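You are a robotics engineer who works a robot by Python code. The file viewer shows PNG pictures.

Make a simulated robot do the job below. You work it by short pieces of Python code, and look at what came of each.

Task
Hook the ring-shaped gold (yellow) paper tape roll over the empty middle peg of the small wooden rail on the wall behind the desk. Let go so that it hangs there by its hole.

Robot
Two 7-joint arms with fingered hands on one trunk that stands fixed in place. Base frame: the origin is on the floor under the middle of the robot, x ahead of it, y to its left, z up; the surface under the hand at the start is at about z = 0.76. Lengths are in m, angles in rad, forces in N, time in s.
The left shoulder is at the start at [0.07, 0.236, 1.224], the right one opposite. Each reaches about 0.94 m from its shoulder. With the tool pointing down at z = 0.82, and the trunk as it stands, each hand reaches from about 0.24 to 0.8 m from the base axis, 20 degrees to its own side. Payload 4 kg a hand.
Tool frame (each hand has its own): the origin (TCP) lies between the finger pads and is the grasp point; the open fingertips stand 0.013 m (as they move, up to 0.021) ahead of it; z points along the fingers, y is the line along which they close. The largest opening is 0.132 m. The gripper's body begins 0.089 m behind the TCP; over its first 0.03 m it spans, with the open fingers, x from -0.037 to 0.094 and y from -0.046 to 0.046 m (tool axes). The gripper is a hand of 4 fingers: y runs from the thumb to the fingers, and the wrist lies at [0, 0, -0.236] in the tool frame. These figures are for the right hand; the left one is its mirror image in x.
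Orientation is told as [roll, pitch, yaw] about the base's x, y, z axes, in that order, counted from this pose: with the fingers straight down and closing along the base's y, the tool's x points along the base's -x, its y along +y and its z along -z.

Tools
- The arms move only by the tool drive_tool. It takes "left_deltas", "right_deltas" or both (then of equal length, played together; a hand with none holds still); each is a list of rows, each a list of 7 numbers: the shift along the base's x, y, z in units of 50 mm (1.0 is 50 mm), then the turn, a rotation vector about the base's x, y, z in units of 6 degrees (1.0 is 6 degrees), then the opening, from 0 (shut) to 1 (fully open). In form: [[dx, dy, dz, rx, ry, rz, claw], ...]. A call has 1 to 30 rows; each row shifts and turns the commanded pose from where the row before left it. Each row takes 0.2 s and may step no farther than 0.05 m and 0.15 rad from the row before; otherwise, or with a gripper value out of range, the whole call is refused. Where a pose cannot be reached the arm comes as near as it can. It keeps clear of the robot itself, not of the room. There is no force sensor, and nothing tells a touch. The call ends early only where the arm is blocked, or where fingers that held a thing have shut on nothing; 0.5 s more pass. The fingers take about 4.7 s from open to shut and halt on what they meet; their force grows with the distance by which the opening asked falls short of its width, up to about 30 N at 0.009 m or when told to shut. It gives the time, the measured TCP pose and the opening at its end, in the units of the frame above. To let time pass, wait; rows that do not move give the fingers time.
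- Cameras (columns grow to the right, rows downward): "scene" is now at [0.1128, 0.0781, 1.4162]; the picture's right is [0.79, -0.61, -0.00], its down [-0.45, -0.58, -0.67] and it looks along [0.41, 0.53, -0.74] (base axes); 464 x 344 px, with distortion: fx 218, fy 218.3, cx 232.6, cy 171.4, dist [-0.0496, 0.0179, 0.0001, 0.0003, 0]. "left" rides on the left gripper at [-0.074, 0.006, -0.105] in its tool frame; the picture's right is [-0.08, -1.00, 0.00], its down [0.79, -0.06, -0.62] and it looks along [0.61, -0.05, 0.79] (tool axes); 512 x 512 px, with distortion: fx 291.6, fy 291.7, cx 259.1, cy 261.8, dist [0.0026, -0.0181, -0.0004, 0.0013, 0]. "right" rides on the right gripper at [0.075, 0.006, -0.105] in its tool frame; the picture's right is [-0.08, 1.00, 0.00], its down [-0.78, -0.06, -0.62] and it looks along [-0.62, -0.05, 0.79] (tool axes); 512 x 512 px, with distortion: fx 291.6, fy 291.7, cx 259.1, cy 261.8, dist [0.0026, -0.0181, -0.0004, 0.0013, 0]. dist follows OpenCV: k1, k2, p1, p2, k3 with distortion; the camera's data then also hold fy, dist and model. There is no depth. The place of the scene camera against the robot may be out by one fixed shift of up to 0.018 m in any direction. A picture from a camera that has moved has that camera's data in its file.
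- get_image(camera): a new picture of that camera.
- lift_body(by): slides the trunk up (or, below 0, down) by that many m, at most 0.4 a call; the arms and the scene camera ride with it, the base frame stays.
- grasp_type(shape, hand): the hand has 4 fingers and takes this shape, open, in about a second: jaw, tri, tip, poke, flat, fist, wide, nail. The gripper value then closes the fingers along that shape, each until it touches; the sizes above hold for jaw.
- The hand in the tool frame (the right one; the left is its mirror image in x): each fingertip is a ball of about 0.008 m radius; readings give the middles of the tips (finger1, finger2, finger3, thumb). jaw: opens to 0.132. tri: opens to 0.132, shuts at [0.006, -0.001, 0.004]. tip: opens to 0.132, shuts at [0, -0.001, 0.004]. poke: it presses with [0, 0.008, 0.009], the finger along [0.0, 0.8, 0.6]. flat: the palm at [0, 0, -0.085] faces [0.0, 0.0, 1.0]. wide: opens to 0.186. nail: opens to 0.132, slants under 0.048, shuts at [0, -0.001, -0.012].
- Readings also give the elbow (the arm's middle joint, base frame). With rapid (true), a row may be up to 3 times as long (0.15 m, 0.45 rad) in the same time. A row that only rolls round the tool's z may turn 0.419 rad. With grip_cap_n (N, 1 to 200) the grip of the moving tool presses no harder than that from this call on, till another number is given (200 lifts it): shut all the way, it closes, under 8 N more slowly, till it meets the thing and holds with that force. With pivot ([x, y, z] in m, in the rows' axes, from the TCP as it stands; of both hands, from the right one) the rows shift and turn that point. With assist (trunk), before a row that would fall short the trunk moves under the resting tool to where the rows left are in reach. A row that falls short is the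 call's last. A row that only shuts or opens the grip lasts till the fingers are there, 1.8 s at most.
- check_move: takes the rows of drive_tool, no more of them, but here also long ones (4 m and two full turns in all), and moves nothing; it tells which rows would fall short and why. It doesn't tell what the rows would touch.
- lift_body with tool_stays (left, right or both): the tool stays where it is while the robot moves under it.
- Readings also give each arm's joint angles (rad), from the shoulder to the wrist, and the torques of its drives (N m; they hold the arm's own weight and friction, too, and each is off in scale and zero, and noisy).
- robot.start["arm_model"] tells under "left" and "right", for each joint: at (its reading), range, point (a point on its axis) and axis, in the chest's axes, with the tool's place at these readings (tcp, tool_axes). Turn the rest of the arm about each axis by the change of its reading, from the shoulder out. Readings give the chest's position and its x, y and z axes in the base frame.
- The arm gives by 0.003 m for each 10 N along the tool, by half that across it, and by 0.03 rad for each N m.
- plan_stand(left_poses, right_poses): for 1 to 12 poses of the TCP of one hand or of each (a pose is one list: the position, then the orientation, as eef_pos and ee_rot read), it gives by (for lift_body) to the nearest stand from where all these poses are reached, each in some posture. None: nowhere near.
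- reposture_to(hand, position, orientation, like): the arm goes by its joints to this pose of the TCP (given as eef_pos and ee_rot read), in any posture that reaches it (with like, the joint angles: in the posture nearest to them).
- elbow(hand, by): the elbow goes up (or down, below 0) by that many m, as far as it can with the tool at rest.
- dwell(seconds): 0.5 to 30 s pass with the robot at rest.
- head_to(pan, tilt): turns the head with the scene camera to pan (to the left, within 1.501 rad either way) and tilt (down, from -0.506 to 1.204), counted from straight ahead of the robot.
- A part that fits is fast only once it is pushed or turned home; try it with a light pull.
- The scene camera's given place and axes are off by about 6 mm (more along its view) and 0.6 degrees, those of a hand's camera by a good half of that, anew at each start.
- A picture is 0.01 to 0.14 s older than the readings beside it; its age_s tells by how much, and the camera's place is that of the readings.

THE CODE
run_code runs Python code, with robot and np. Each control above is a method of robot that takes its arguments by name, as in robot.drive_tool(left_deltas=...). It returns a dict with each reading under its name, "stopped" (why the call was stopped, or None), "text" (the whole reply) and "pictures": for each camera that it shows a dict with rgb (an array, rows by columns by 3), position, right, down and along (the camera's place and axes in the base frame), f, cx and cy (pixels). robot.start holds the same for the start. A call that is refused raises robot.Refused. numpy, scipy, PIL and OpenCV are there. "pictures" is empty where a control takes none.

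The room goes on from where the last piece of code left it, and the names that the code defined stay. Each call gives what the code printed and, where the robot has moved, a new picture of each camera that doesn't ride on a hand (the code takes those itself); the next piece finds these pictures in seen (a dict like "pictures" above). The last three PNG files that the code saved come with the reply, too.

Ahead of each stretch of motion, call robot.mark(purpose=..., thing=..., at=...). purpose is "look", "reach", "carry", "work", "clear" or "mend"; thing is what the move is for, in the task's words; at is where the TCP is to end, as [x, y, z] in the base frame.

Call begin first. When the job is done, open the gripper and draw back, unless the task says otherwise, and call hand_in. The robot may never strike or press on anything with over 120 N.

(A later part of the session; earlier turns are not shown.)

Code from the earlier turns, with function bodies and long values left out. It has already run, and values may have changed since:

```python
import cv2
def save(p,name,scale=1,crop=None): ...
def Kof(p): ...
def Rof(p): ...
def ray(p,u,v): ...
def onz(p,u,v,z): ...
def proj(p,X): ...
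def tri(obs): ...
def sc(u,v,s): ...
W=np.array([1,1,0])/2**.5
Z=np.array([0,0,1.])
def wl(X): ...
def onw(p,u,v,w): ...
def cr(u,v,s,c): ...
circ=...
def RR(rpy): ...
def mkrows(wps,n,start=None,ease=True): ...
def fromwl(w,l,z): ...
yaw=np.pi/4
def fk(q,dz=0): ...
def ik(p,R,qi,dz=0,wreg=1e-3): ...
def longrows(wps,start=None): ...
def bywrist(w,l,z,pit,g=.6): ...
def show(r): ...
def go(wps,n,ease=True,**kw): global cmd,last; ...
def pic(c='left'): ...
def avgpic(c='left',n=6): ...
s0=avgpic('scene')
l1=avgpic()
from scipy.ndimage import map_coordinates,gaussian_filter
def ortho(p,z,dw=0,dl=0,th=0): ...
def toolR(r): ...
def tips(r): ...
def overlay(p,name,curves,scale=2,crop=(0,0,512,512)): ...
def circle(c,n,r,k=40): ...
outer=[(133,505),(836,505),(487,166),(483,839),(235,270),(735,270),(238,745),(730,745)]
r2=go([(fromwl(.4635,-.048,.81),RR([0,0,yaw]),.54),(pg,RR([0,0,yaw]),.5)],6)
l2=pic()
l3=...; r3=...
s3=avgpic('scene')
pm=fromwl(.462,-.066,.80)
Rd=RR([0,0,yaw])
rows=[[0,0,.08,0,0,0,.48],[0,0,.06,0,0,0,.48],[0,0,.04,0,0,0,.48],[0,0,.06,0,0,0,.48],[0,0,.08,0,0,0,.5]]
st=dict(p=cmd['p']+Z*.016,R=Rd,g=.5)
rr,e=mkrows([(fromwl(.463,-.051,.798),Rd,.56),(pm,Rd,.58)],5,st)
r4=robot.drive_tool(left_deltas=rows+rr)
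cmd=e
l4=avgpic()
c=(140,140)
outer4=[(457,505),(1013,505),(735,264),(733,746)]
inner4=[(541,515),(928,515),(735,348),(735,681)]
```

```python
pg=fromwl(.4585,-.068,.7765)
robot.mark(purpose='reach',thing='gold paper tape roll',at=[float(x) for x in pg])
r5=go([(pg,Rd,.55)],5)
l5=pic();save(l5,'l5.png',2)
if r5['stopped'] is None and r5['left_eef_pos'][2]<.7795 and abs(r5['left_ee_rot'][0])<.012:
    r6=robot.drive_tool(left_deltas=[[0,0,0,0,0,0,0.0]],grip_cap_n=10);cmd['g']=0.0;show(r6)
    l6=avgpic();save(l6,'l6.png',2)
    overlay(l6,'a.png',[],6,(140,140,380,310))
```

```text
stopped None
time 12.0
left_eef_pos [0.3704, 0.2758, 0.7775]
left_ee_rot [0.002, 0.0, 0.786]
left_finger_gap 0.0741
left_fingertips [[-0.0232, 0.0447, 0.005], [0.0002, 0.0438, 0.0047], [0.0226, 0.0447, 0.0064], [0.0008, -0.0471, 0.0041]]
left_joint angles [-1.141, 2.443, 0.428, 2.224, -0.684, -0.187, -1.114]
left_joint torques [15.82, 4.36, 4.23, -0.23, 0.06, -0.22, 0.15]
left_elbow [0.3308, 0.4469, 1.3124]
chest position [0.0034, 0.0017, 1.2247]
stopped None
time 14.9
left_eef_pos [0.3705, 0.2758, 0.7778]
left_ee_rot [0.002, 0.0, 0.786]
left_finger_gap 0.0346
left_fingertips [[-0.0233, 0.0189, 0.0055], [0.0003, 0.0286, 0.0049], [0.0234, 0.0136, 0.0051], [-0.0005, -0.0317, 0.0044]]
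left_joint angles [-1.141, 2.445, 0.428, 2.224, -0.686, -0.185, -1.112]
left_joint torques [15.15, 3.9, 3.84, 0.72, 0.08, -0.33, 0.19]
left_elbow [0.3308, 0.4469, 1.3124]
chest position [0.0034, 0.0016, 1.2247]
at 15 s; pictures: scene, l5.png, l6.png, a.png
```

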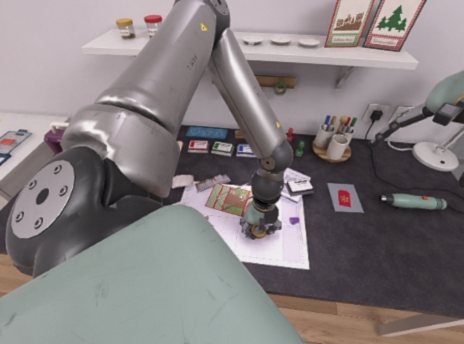

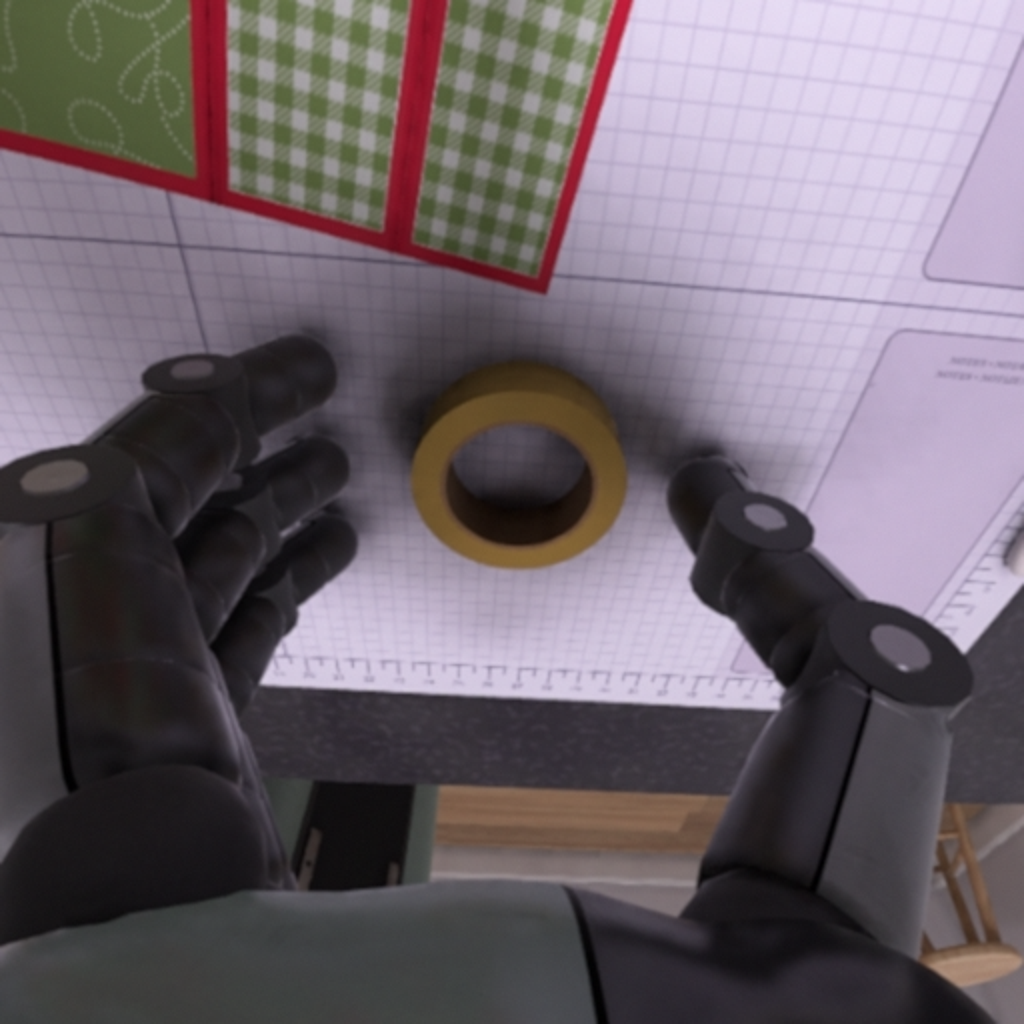

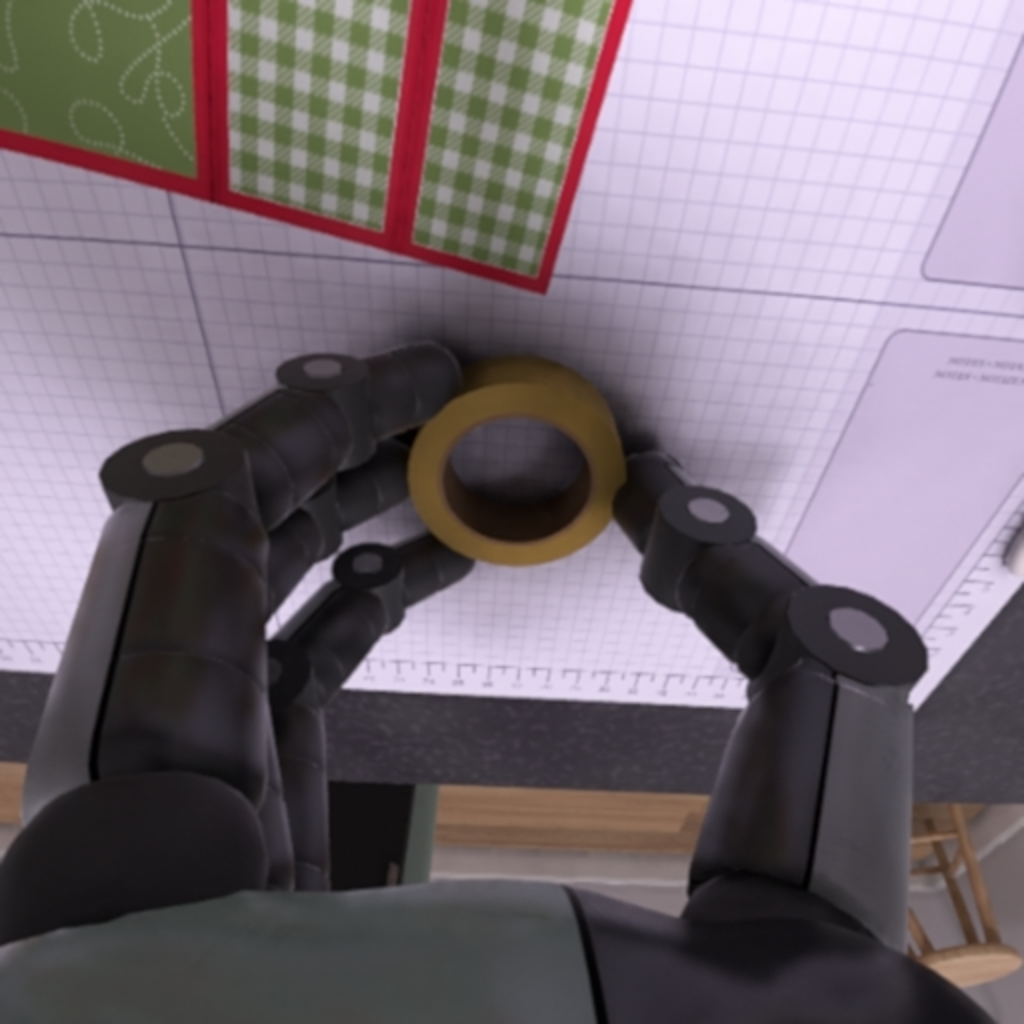

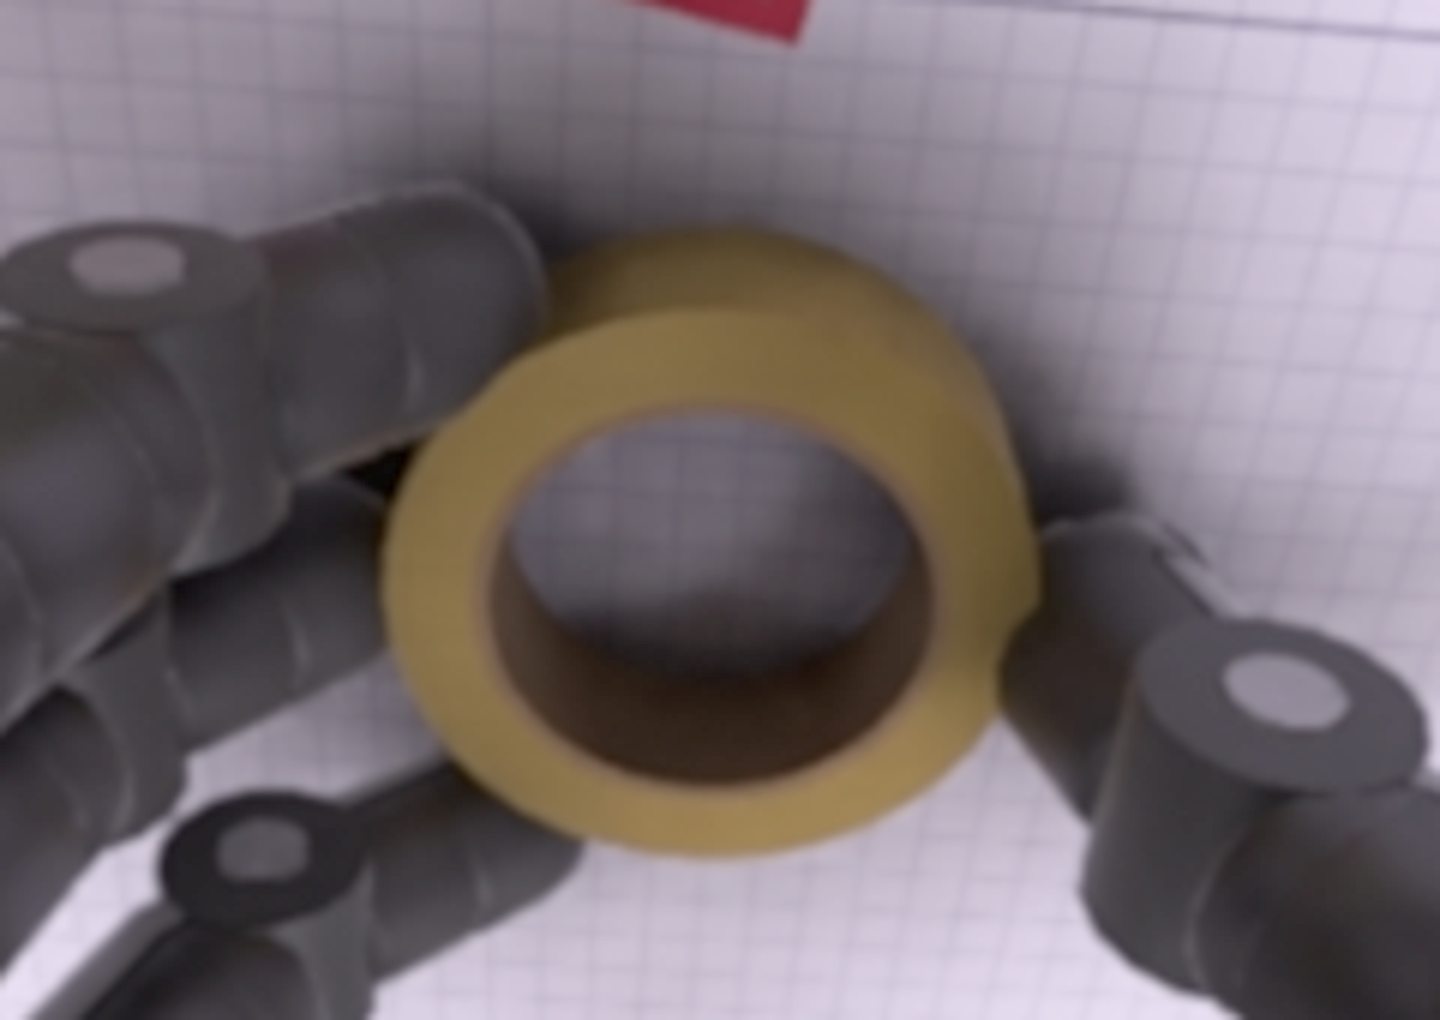

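```python
def P(w,l,z,pit,g=0.0): return (fromwl(w,l,z),RR([0,-pit,yaw]),g)
for endp in [P(.80,.0,1.005,1.42),P(.81,.0,1.005,1.42),P(.80,.0,1.0,1.36)]:
    path=[P(.460,-.066,.82,0),P(.50,-.04,.875,.12),P(.59,-.012,.90,.4),P(.70,0,.93,.8),P(.775,0,.972,1.15),endp]
    rows,e=mkrows(path,20)
    more=longrows([P(.86,0,1.012,1.5),P(.95,0,1.005,1.5),P(.85,0,1.01,1.5)],e)
    print(np.abs(np.array(rows)).max(0))
    print(robot.check_move(left_deltas=rows+more)['text'])
```

```text
[0.334  0.5668 0.565  0.6311 0.6311 0.     0.    ]
every row is in reach
left fingertips at the last pose, as now bent (base frame): [[0.591, 0.62, 1.034], [0.582, 0.625, 1.011], [0.592, 0.613, 0.988], [0.625, 0.581, 1.011]]
[0.334  0.5668 0.565  0.6311 0.6311 0.     0.    ]
every row is in reach
left fingertips at the last pose, as now bent (base frame): [[0.591, 0.62, 1.034], [0.582, 0.625, 1.011], [0.592, 0.613, 0.988], [0.625, 0.581, 1.011]]
[0.3228 0.5459 0.5466 0.6084 0.6084 0.     0.    ]
every row is in reach
left fingertips at the last pose, as now bent (base frame): [[0.591, 0.62, 1.033], [0.582, 0.625, 1.01], [0.592, 0.613, 0.987], [0.625, 0.581, 1.01]]
at 15 s; pictures: scene
```

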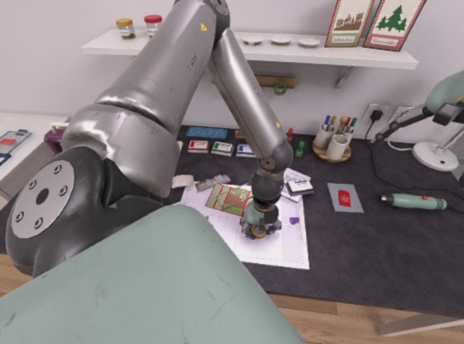

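```python
path=[P(.460,-.066,.82,0),P(.495,-.04,.875,.12),P(.59,-.012,.90,.4),P(.70,0,.93,.8),P(.775,0,.972,1.15),P(.805,.0,1.003,1.42)]
robot.mark(purpose='carry',thing='gold paper tape roll',at=[float(x) for x in path[-1][0]])
r7=go(path,22)
l7=avgpic();save(l7,'l7.png',2);s7=avgpic('scene');save(s7,'s7.png',3)
print(wl(np.array(r7['left_eef_pos'])),wl(l7['position']))
```

```text
stopped None
time 19.8
left_eef_pos [0.5677, 0.5716, 1.0028]
left_ee_rot [-0.012, -1.423, 0.802]
left_finger_gap 0.0351
left_fingertips [[-0.0233, 0.0189, 0.0055], [0.0, 0.0282, 0.0048], [0.0234, 0.0136, 0.0051], [0.0002, -0.0315, 0.0032]]
left_joint angles [-1.107, 2.168, 0.497, 1.984, -1.403, -1.419, -1.011]
left_joint torques [16.06, 7.06, 4.72, -2.15, -0.45, -1.01, 0.1]
left_elbow [0.2675, 0.5127, 1.292]
chest position [0.0043, 0.0028, 1.2241]
[0.8056 0.0028 1.0028] [0.7121 0.0093 1.0926]
at 20 s; pictures: scene, l7.png, s7.png
```

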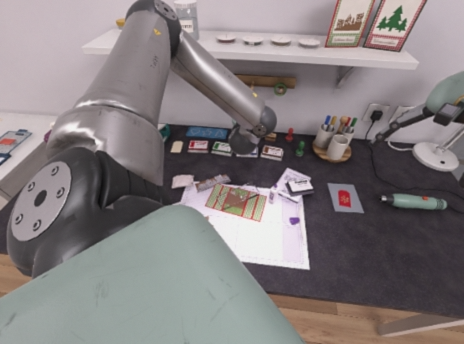

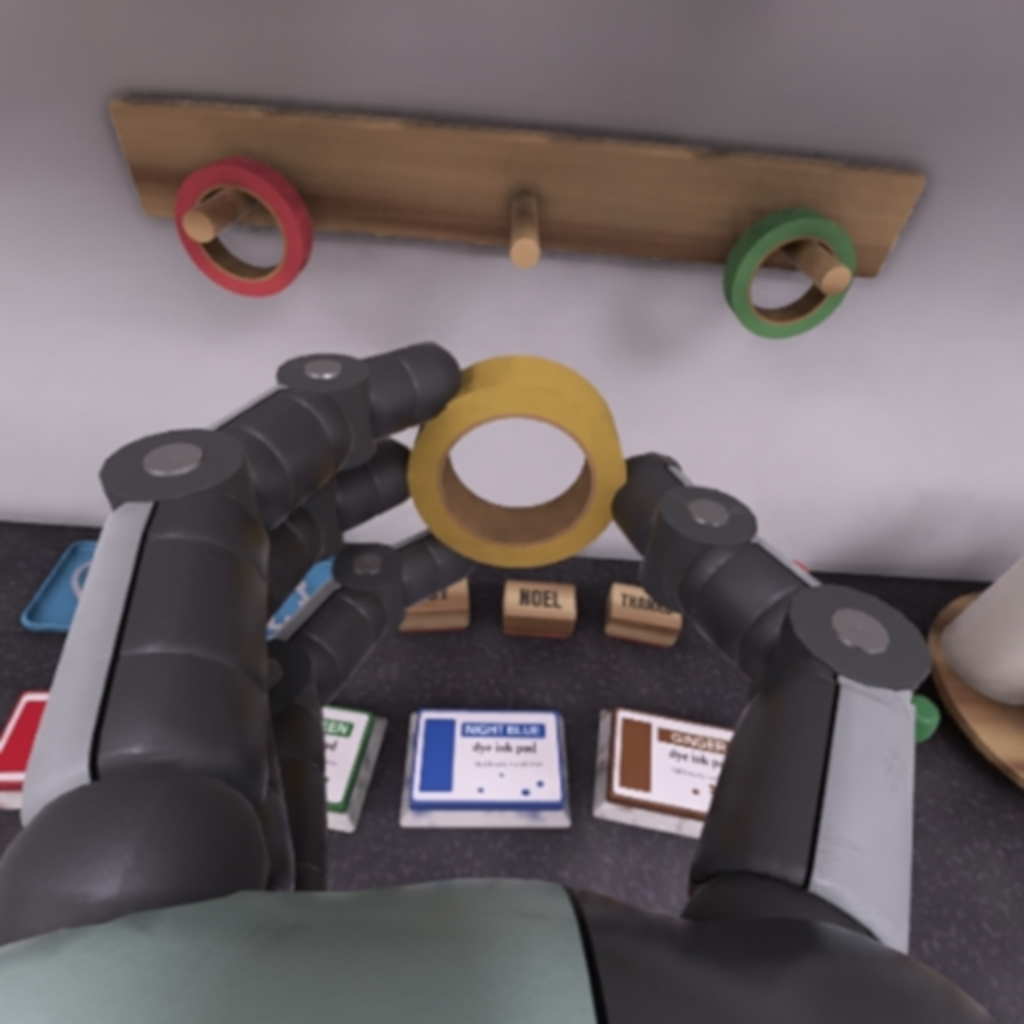

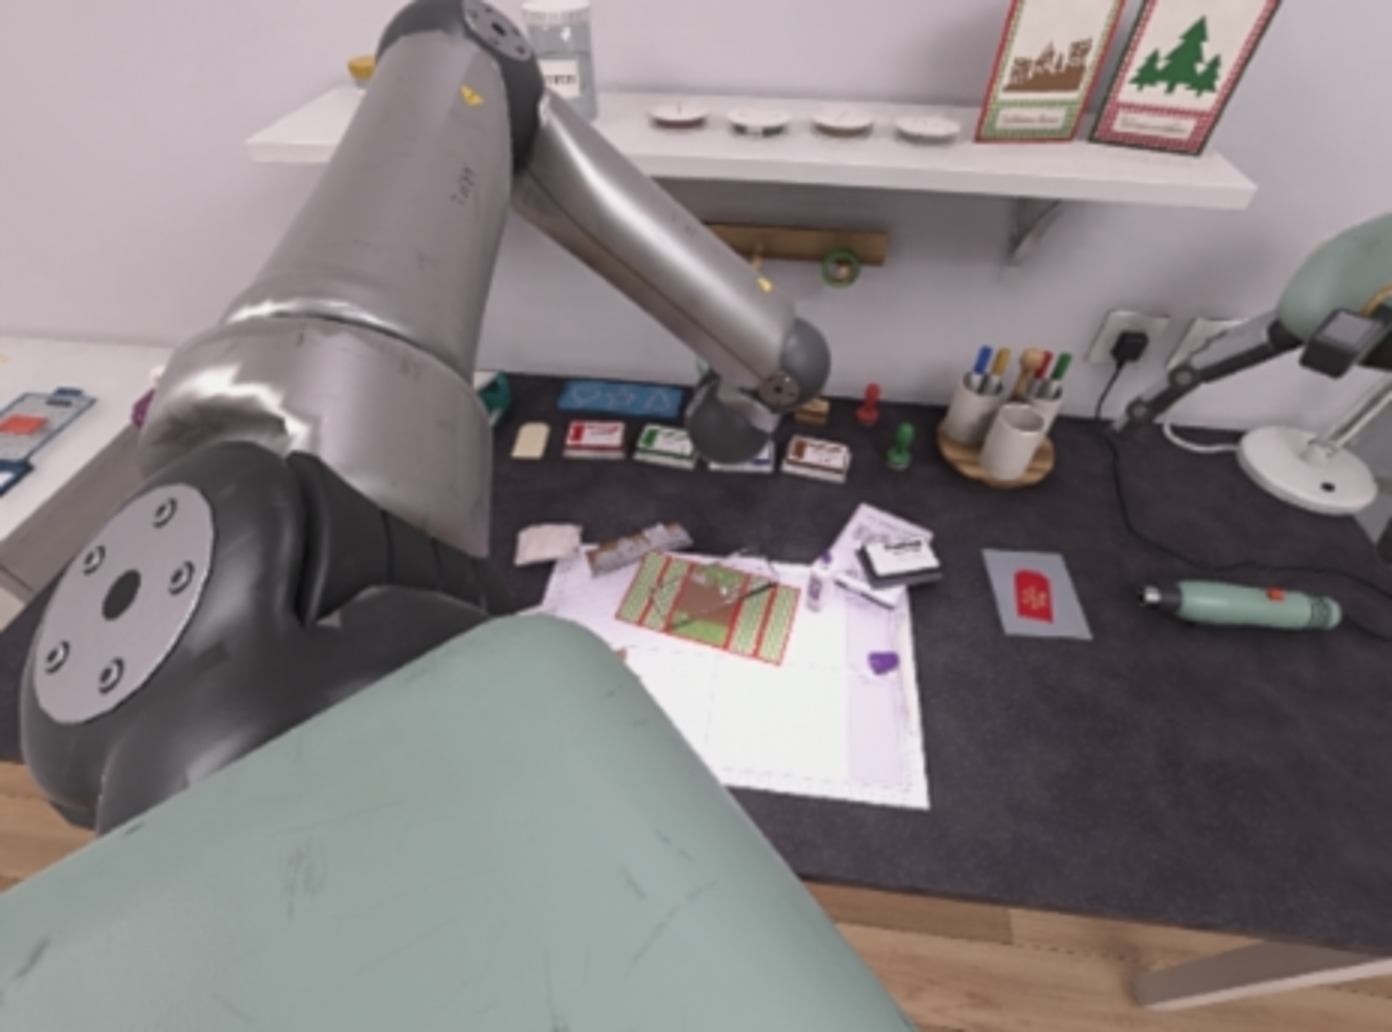

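```python
for uv in [(0,521),(90,529),(620,559),(900,576)]: print('wall foot',wl(onz(l7,*sc(*uv,2),.76)))
for w in (.96,.97,.98):
  print(w,[wl(onw(l7,*sc(*uv,2),w)) for uv in [(109,104),(146,215),(926,180),(877,278)]])
overlay(l7,'a.png',[],8,(45,40,175,155))
overlay(l7,'b.png',[],10,(220,55,310,145))
overlay(l7,'c.png',[],8,(350,70,475,175))
```

```text
wall foot [0.9974 0.3688 0.76  ]
wall foot [0.9954 0.3019 0.76  ]
wall foot [ 0.9988 -0.0889  0.76  ]
wall foot [ 0.9992 -0.3088  0.76  ]
0.96 [array([0.96  , 0.1564, 1.0359]), array([0.96  , 0.1566, 0.9977]), array([ 0.96  , -0.1459,  1.0352]), array([ 0.96  , -0.1464,  0.9972])]
0.97 [array([0.97  , 0.1624, 1.0336]), array([0.97  , 0.1625, 0.9939]), array([ 0.97  , -0.1521,  1.0328]), array([ 0.97  , -0.1527,  0.9933])]
0.98 [array([0.98  , 0.1683, 1.0313]), array([0.98  , 0.1685, 0.9901]), array([ 0.98  , -0.1584,  1.0305]), array([ 0.98  , -0.159 ,  0.9895])]
at 20 s; pictures: a.png, b.png, c.png
```

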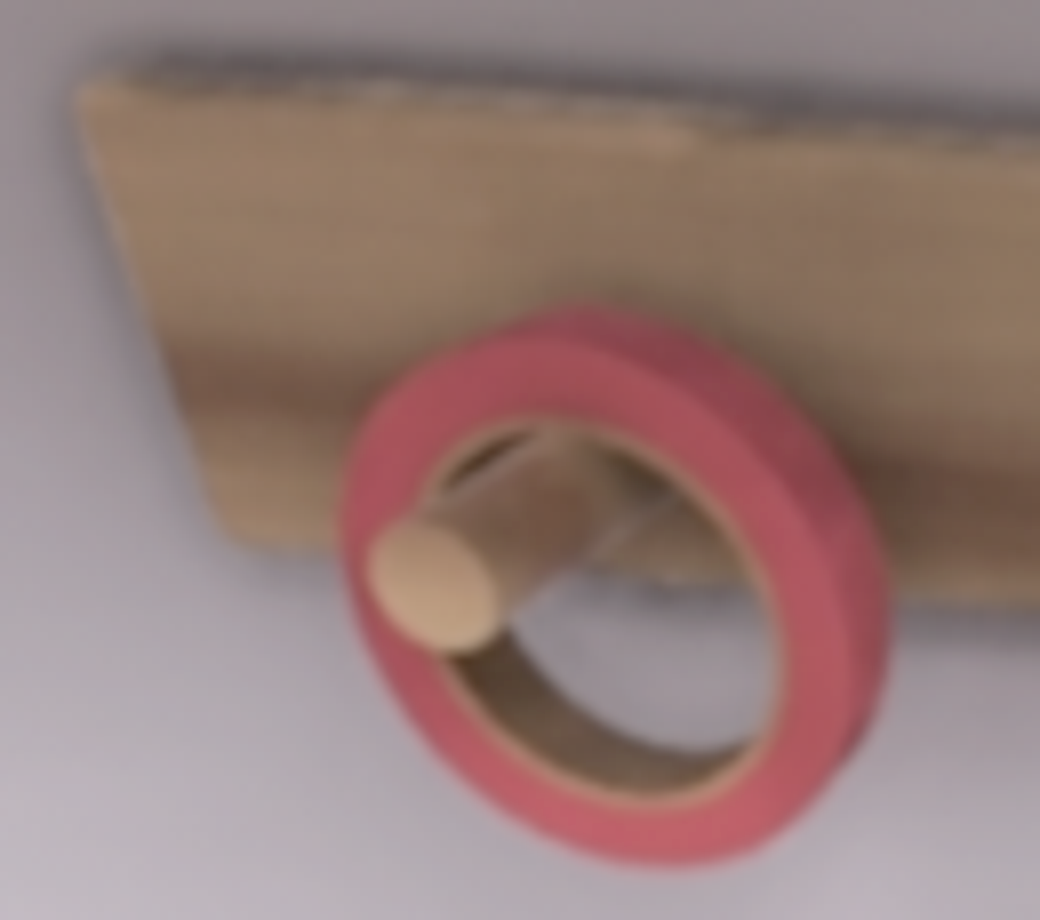

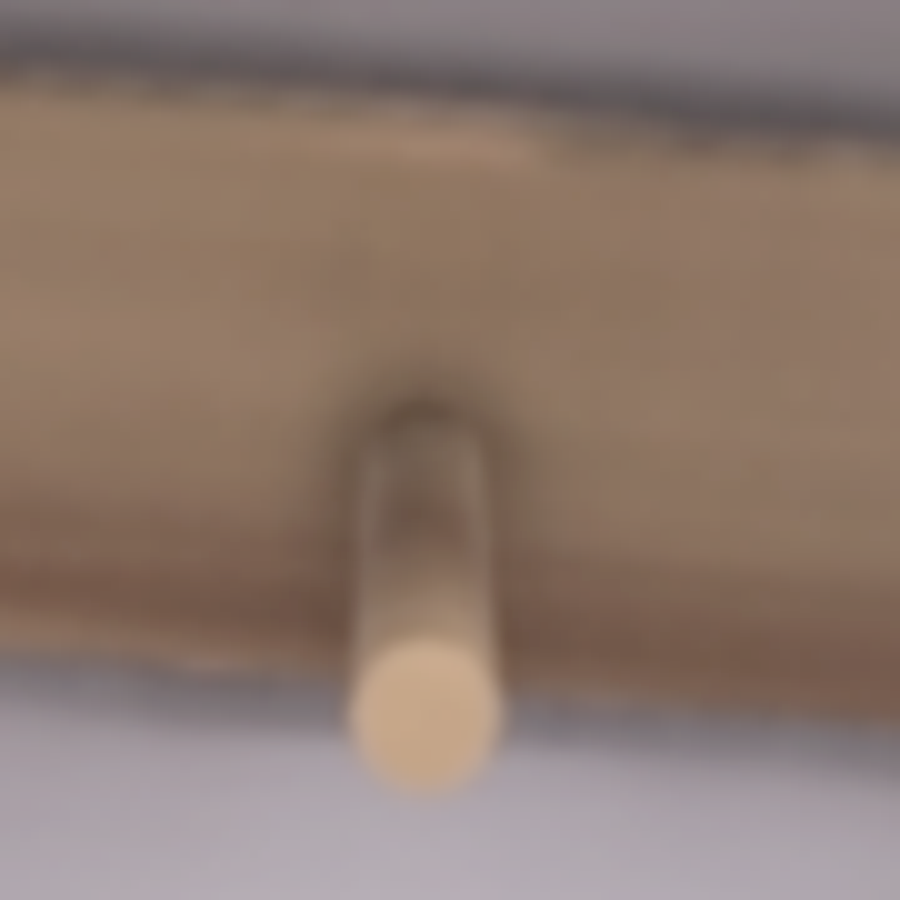

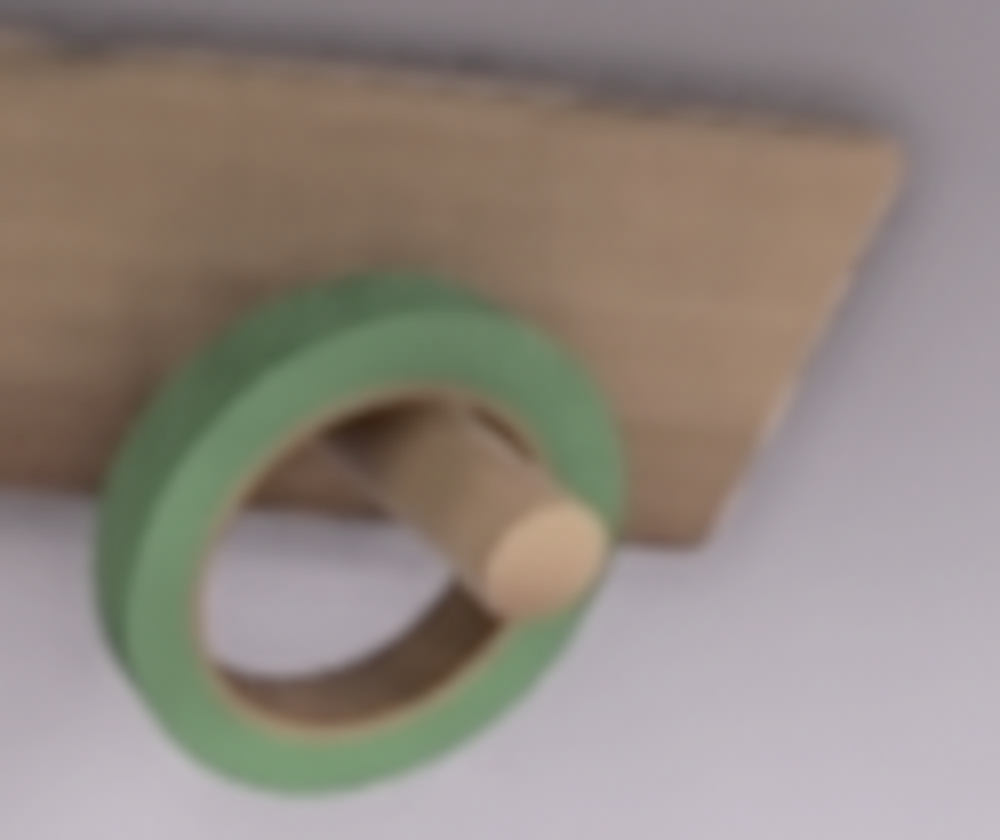

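```python
A=lambda u,v:cr(u,v,8,(45,40));B=lambda u,v:cr(u,v,10,(220,55));C=lambda u,v:cr(u,v,8,(350,70))
lines=[(A(505,622),A(680,495)),(A(405,522),A(545,435)),(C(490,605),C(325,440)),(C(585,505),C(470,405)),(B(350,715),B(360,460)),(B(502,715),B(482,460))]
N=np.array([np.cross(ray(l7,*a)[1],ray(l7,*b)[1]) for a,b in lines])
d=np.linalg.svd(N)[2][-1];d=wl(d);d*=-np.sign(d[0]);print('peg dir',d,np.degrees(np.arcsin(d[2])))
for w in (.90,.91,.92,.93,.94):
    print(w,'hand',[wl(onw(l7,*uv,w))[1:] for uv in [A(436,588),B(426,718),C(545,561)]],'dia',wl(onw(l7,*B(350,715),w))[1]-wl(onw(l7,*B(502,720),w))[1])
    print('    scene',[wl(onw(s0,*cr(*uv,10,(200,55)),w))[1:] for uv in [(230,322),(517,338),(812,352)]])
for w in (.975,.98,.985): print('base',wl(onw(l7,*B(421,470),w)),wl(onw(l7,*B(360,470),w))[1]-wl(onw(l7,*B(483,470),w))[1])
overlay(s0,'a.png',[],12,(205,65,305,105))
# ring in the tool frame
Rt=toolR(r7);p7=np.array(r7['left_eef_pos'])
for zt in (-.002,0,.002):
    pts=[]
    for uv in [(383,580),(1040,580),(715,308),(712,858)]:
        o,dd=ray(l7,*cr(*uv,6,(140,140)));o=Rt.T@(o-p7);dd=Rt.T@dd;pts.append((o+dd*(zt-o[2])/dd[2])[:2])
    print(zt,circ(np.array(pts)))
```

```text
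peg dir [-0.9968 -0.0022  0.0796] 4.566341198034743
0.9 hand [array([0.1057, 1.0184]), array([0.0047, 1.0184]), array([-0.0959,  1.0185])] dia 0.009547200702383546
    scene [array([0.1104, 1.0306]), array([0.0034, 1.031 ]), array([-0.1041,  1.0328])]
0.91 hand [array([0.1108, 1.0144]), array([0.0045, 1.0144]), array([-0.1015,  1.0145])] dia 0.01005518326937847
    scene [array([0.1122, 1.0256]), array([0.0037, 1.0259]), array([-0.1052,  1.0278])]
0.92 hand [array([0.1159, 1.0105]), array([0.0042, 1.0105]), array([-0.1071,  1.0106])] dia 0.010563165836373258
    scene [array([0.114 , 1.0205]), array([0.0041, 1.0209]), array([-0.1062,  1.0228])]
0.93 hand [array([0.121 , 1.0065]), array([0.004 , 1.0065]), array([-0.1127,  1.0066])] dia 0.011071148403368102
    scene [array([0.1157, 1.0155]), array([0.0045, 1.0159]), array([-0.1072,  1.0178])]
0.94 hand [array([0.1262, 1.0026]), array([0.0037, 1.0026]), array([-0.1183,  1.0027])] dia 0.011579130970362991
    scene [array([0.1175, 1.0104]), array([0.0048, 1.0108]), array([-0.1083,  1.0128])]
base [0.975  0.005  1.0088] 0.010174025417087139
base [0.98   0.0049 1.0072] 0.010367489536295673
base [0.985  0.0048 1.0056] 0.01056095365550423
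-0.002 (array([-0.0048,  0.0019]), np.float64(0.04672558063921445), array([-0., -0.,  0.,  0.]))
0 (array([-0.0034,  0.0018]), np.float64(0.047626545847527436), array([-0., -0.,  0.,  0.]))
0.002 (array([-0.0021,  0.0017]), np.float64(0.04852751105584043), array([-0., -0.,  0.,  0.]))
at 20 s; pictures: a.png
```

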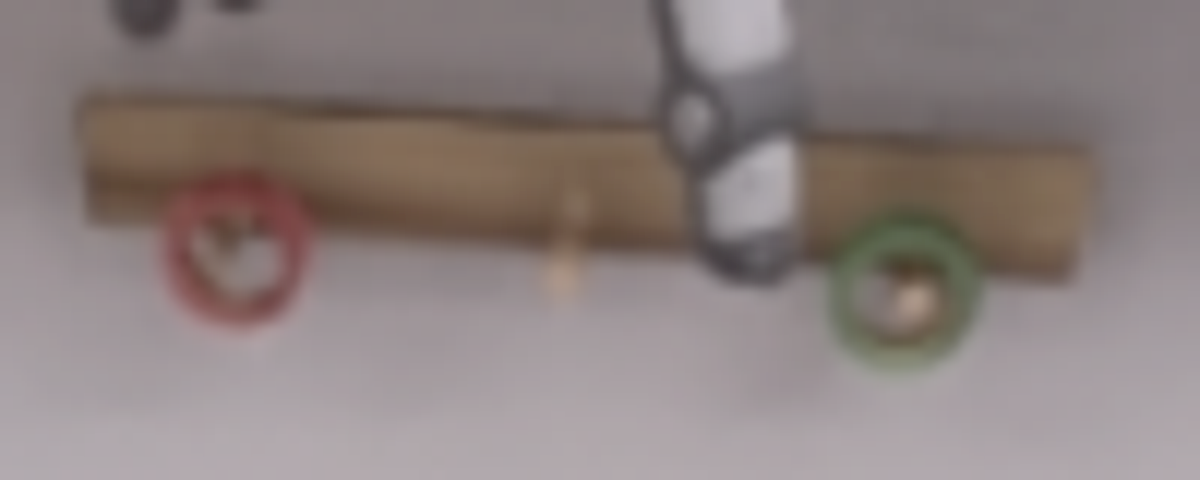

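```python
path=[P(.85,0,1.011,1.48),P(.888,0,1.011,1.49)]
rows,e=mkrows(path,7)
c=robot.check_move(left_deltas=rows+longrows([P(.952,0,1.004,1.49),P(.952,0,.994,1.49),P(.83,0,1.0,1.45)],e));print(c['text'])
if 'every row' in c['text']:
    robot.mark(purpose='carry',thing='gold paper tape roll',at=[float(x) for x in path[-1][0]])
    r8=go(path,7)
    l8=avgpic();save(l8,'l8.png',2)
    print(wl(np.array(r8['left_eef_pos'])),wl(l8['position']))
    overlay(l8,'a.png',[circle(fromwl(.917,.0043,1.0117),W,.0052,16),circle(fromwl(.98,.0049,1.0072),W,.0052,16)],6,(160,110,360,300))
```

```text
every row is in reach
left fingertips at the last pose, as now bent (base frame): [[0.578, 0.606, 1.023], [0.569, 0.61, 1.0], [0.577, 0.598, 0.977], [0.61, 0.566, 1.0]]
stopped None
time 22.4
left_eef_pos [0.6268, 0.6295, 1.0107]
left_ee_rot [-0.004, -1.492, 0.794]
left_finger_gap 0.0347
left_fingertips [[-0.0233, 0.0189, 0.0055], [0.0, 0.0282, 0.0048], [0.0234, 0.0136, 0.0051], [0.0002, -0.0315, 0.0032]]
left_joint angles [-0.984, 2.428, 0.059, 1.772, -0.677, -1.236, -1.337]
left_joint torques [18.39, 7.71, 2.16, -4.58, -0.15, -1.36, 0.19]
left_elbow [0.3042, 0.4606, 1.3455]
chest position [0.0047, 0.0029, 1.2239]
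[0.8883 0.0019 1.0107] [0.7884 0.007  1.0928]
at 22 s; pictures: scene, l8.png, a.png
```

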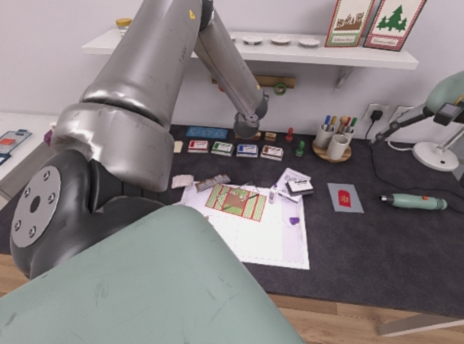

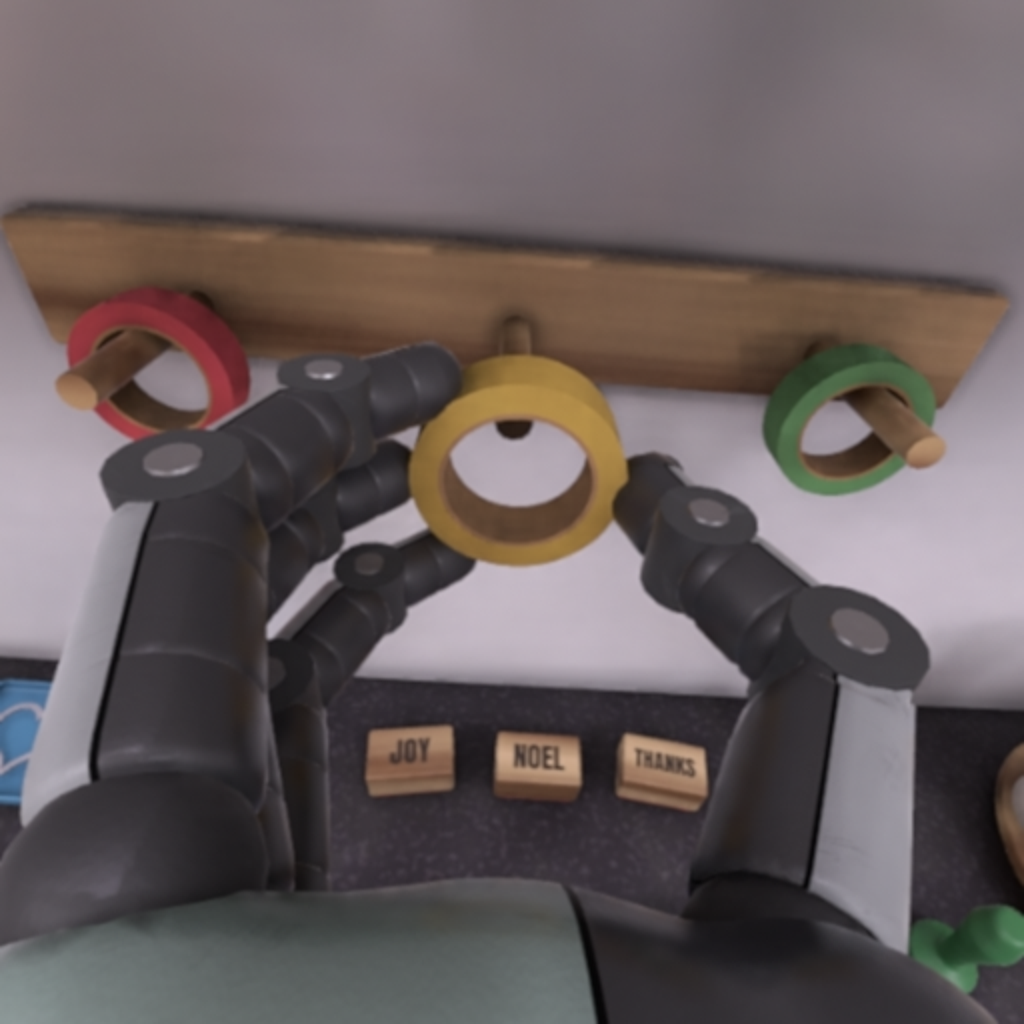

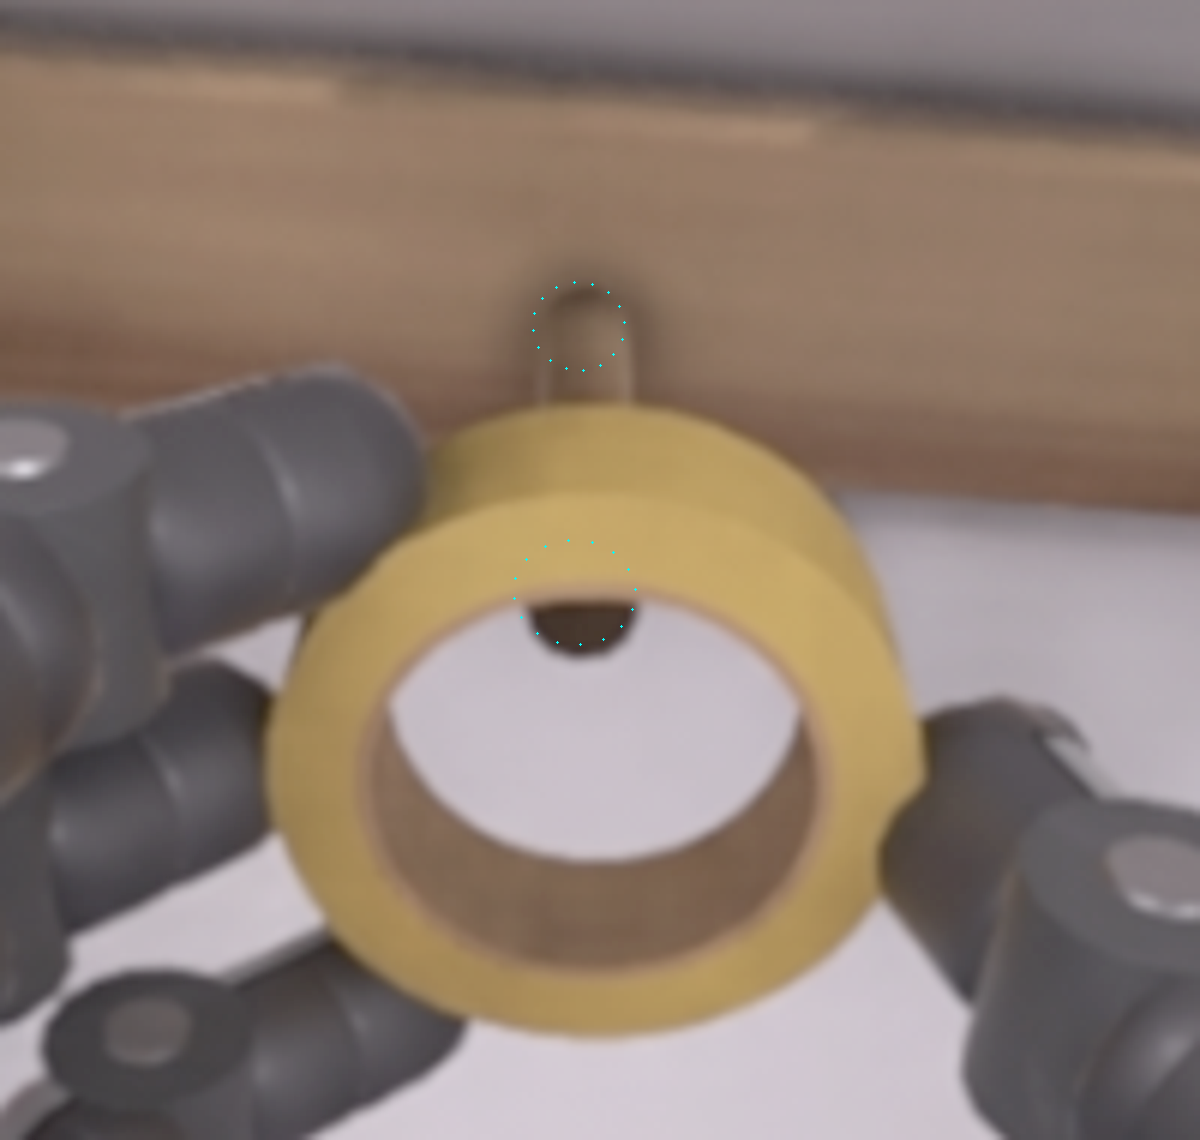

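```python
for n,a,b in [('red tip',A(436,588),sc(77,391,2)),('green tip',C(545,561),sc(925,452,2)),('mid',B(426,718),cr(581,604,6,(160,110))),('rail tr',sc(926,180,2),sc(1009,303,2)),('rail tl',sc(109,104,2),sc(1,219,2)),('base',B(421,470),cr(585,335,6,(160,110)))]:
    X,e=tri([(l7,*a),(l8,*b)]);print(n,wl(X),e[0], 'tool',toolR(r8).T@(X-np.array(r8['left_eef_pos'])))
```

```text
red tip [0.9161 0.1136 1.0115] 0.0006202357453988242 tool [-0.0031  0.1115  0.0282]
green tip [ 0.9128 -0.1028  1.0132] 0.000299401650292672 tool [-0.0043 -0.1049  0.0237]
mid [0.913  0.0041 1.0133] 0.0003207384495205309 tool [-0.0045  0.002   0.0244]
rail tr [ 0.9819 -0.1594  1.0296] 0.0004965057687714645 tool [-0.0261 -0.1617  0.091 ]
rail tl [0.9903 0.1741 1.0281] 0.0009177167286002586 tool [-0.0255  0.1717  0.1011]
base [0.9731 0.0046 1.0094] 0.0004288612106102046 tool [-0.0053  0.0023  0.0847]
at 22 s; pictures: none, as the robot has not moved
```

```python
path=[P(.92,0,1.0085,1.49),P(.945,0,1.004,1.49),P(.952,0,.9962,1.49)]
robot.mark(purpose='carry',thing='gold paper tape roll',at=[float(x) for x in path[-1][0]])
r9=go(path,12)
l9=avgpic();save(l9,'l9.png',2)
print(wl(np.array(r9['left_eef_pos'])))
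overlay(l9,'a.png',[circle(fromwl(.914,.0041,1.0128),W,.0052,16),circle(fromwl(.98,.0047,1.0072),W,.0052,16)],6,(160,140,360,340))
```

```text
stopped None
time 25.2
left_eef_pos [0.6697, 0.674, 0.997]
left_ee_rot [-0.006, -1.493, 0.797]
left_finger_gap 0.0347
left_fingertips [[-0.0233, 0.0189, 0.0055], [0.0, 0.0282, 0.0048], [0.0234, 0.0136, 0.0051], [0.0002, -0.0315, 0.0032]]
left_joint angles [-1.075, 2.354, 0.086, 1.545, -0.286, -1.126, -1.728]
left_joint torques [18.9, 8.35, 2.89, -5.87, 0.45, -1.2, 0.19]
left_elbow [0.3049, 0.4816, 1.3114]
chest position [0.0047, 0.0031, 1.2239]
[0.9501 0.003  0.997 ]
at 25 s; pictures: scene, l9.png, a.png
```

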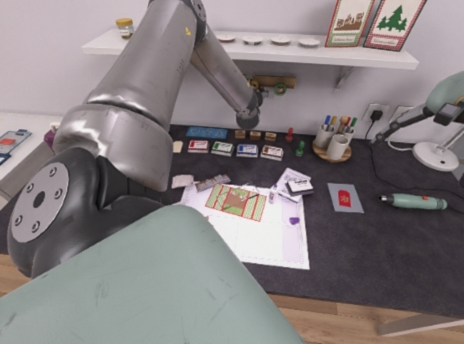

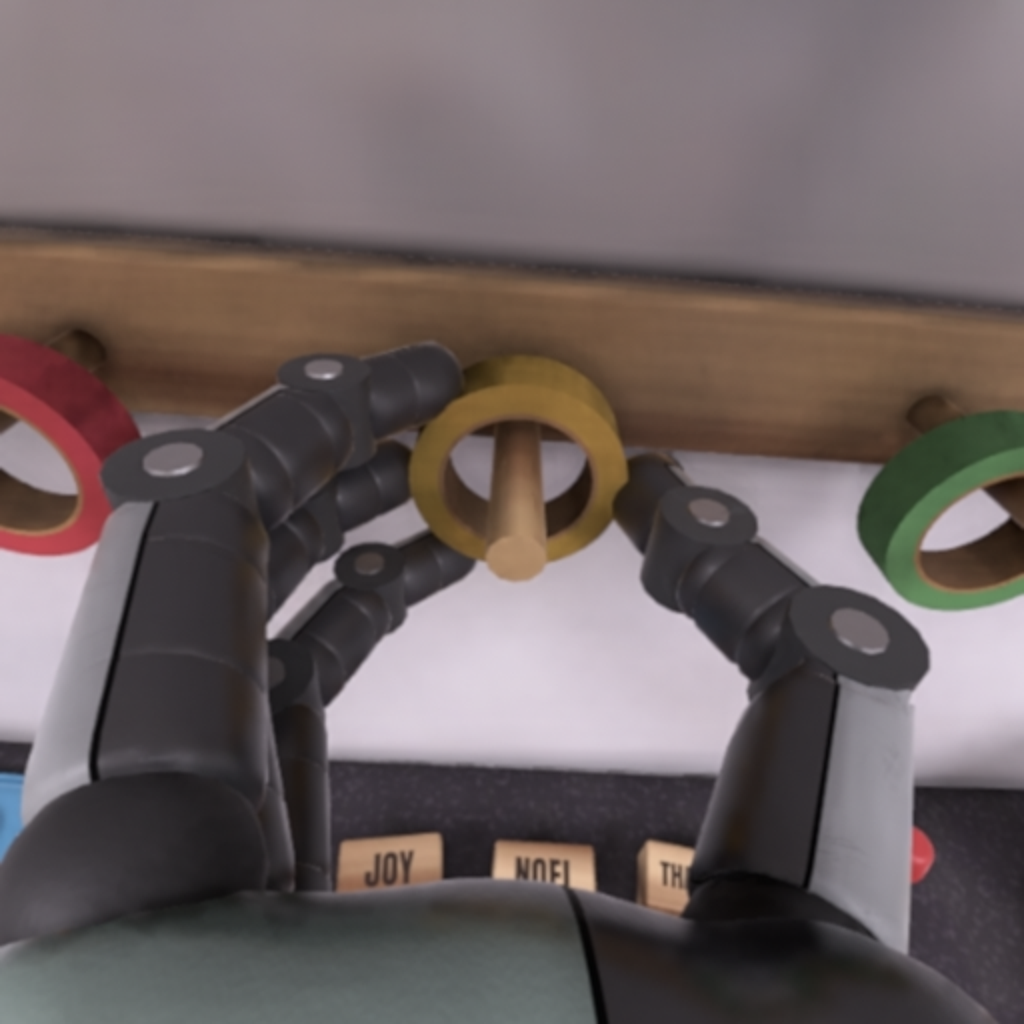

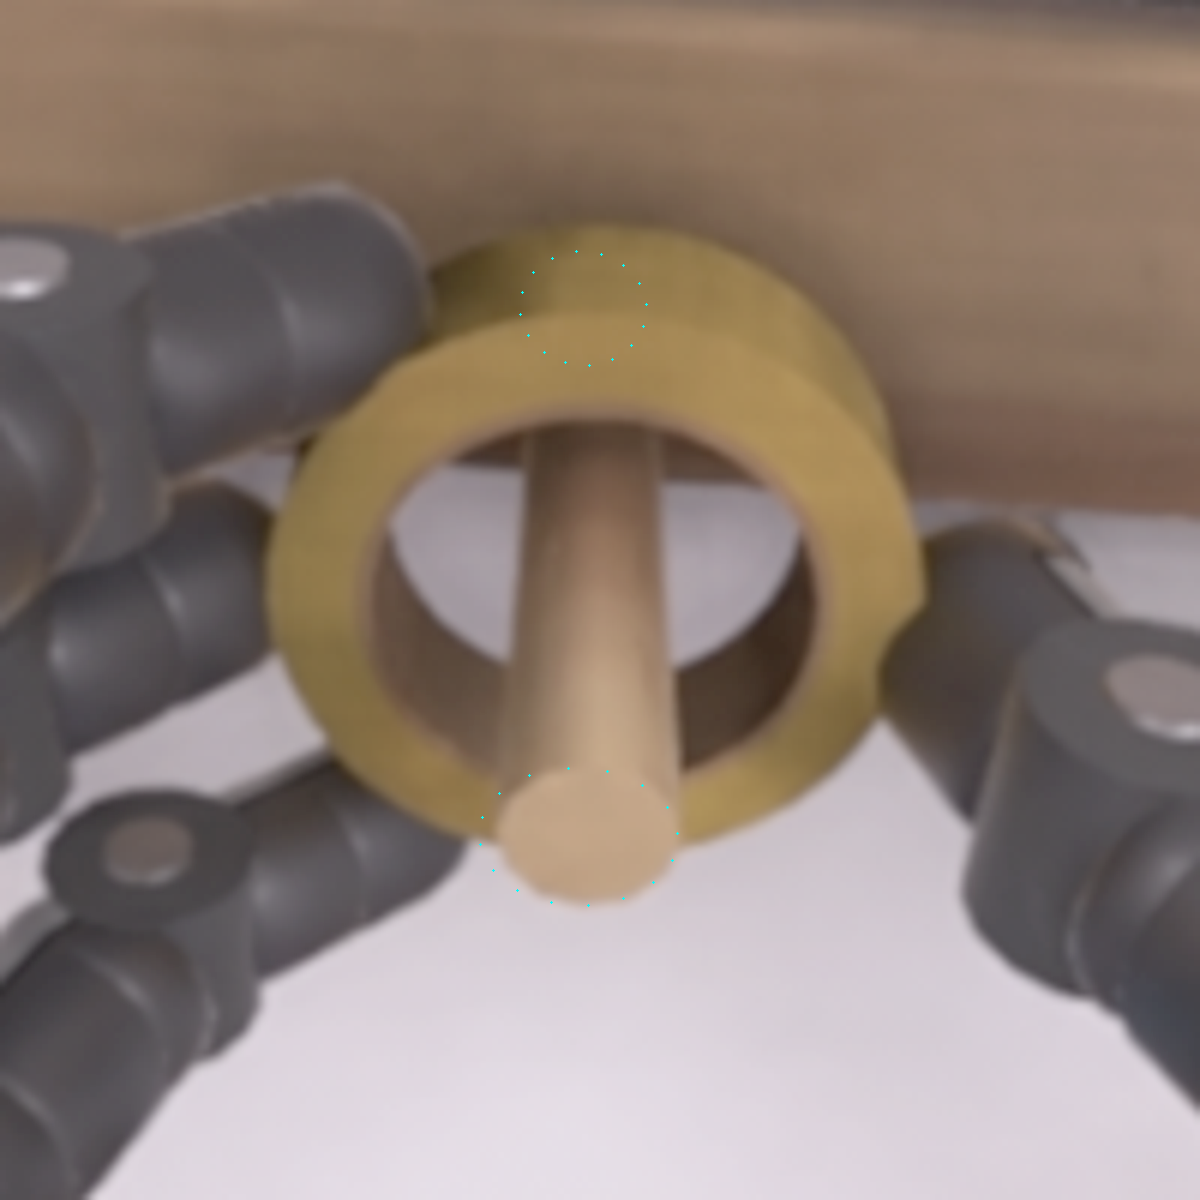

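```python
path=[P(.90,0,1.0,1.49,.55),P(.825,0,1.003,1.46,.55)]
robot.mark(purpose='clear',thing='gold paper tape roll',at=[float(x) for x in path[-1][0]])
r10=robot.drive_tool(left_deltas=[[0,0,0,0,0,0,.55]]);cmd['g']=.55;show(r10)
l10=pic();save(l10,'l10.png',2)
rows,e=mkrows(path,12)
c=robot.check_move(left_deltas=rows);print(c['text'])
if r10['left_finger_gap']>.066 and 'every row' in c['text']:
    r11=go(path,12)
    l11=avgpic();save(l11,'l11.png',2);s11=avgpic('scene');save(s11,'s11.png',3)
```

```text
stopped None
time 27.0
left_eef_pos [0.6698, 0.6739, 0.9971]
left_ee_rot [-0.008, -1.493, 0.799]
left_finger_gap 0.0746
left_fingertips [[-0.0229, 0.0433, 0.0061], [0.0005, 0.045, 0.0053], [0.0231, 0.0439, 0.0056], [-0.0004, -0.0474, 0.0039]]
left_joint angles [-1.075, 2.354, 0.086, 1.545, -0.286, -1.126, -1.728]
left_joint torques [18.32, 8.16, 3.03, -5.83, 0.26, -1.22, 0.1]
left_elbow [0.3049, 0.4816, 1.3114]
chest position [0.0047, 0.003, 1.2239]
every row is in reach
left fingertips at the last pose, as now bent (base frame): [[0.556, 0.619, 1.026], [0.553, 0.618, 1.003], [0.553, 0.617, 0.98], [0.619, 0.552, 1.003]]
stopped None
time 29.9
left_eef_pos [0.5813, 0.5825, 1.0039]
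left_ee_rot [-0.033, -1.466, 0.821]
left_finger_gap 0.0742
left_fingertips [[-0.0229, 0.0433, 0.0061], [0.0005, 0.045, 0.0053], [0.0231, 0.0439, 0.0056], [-0.0007, -0.0469, 0.0046]]
left_joint angles [-0.915, 2.129, 0.206, 1.997, -0.517, -1.45, -1.784]
left_joint torques [15.22, 8.96, 5.55, -2.2, 0.16, -1.31, 0.08]
left_elbow [0.2391, 0.5284, 1.3177]
chest position [0.0044, 0.003, 1.2239]
at 30 s; pictures: scene, l10.png, l11.png, s11.png
```

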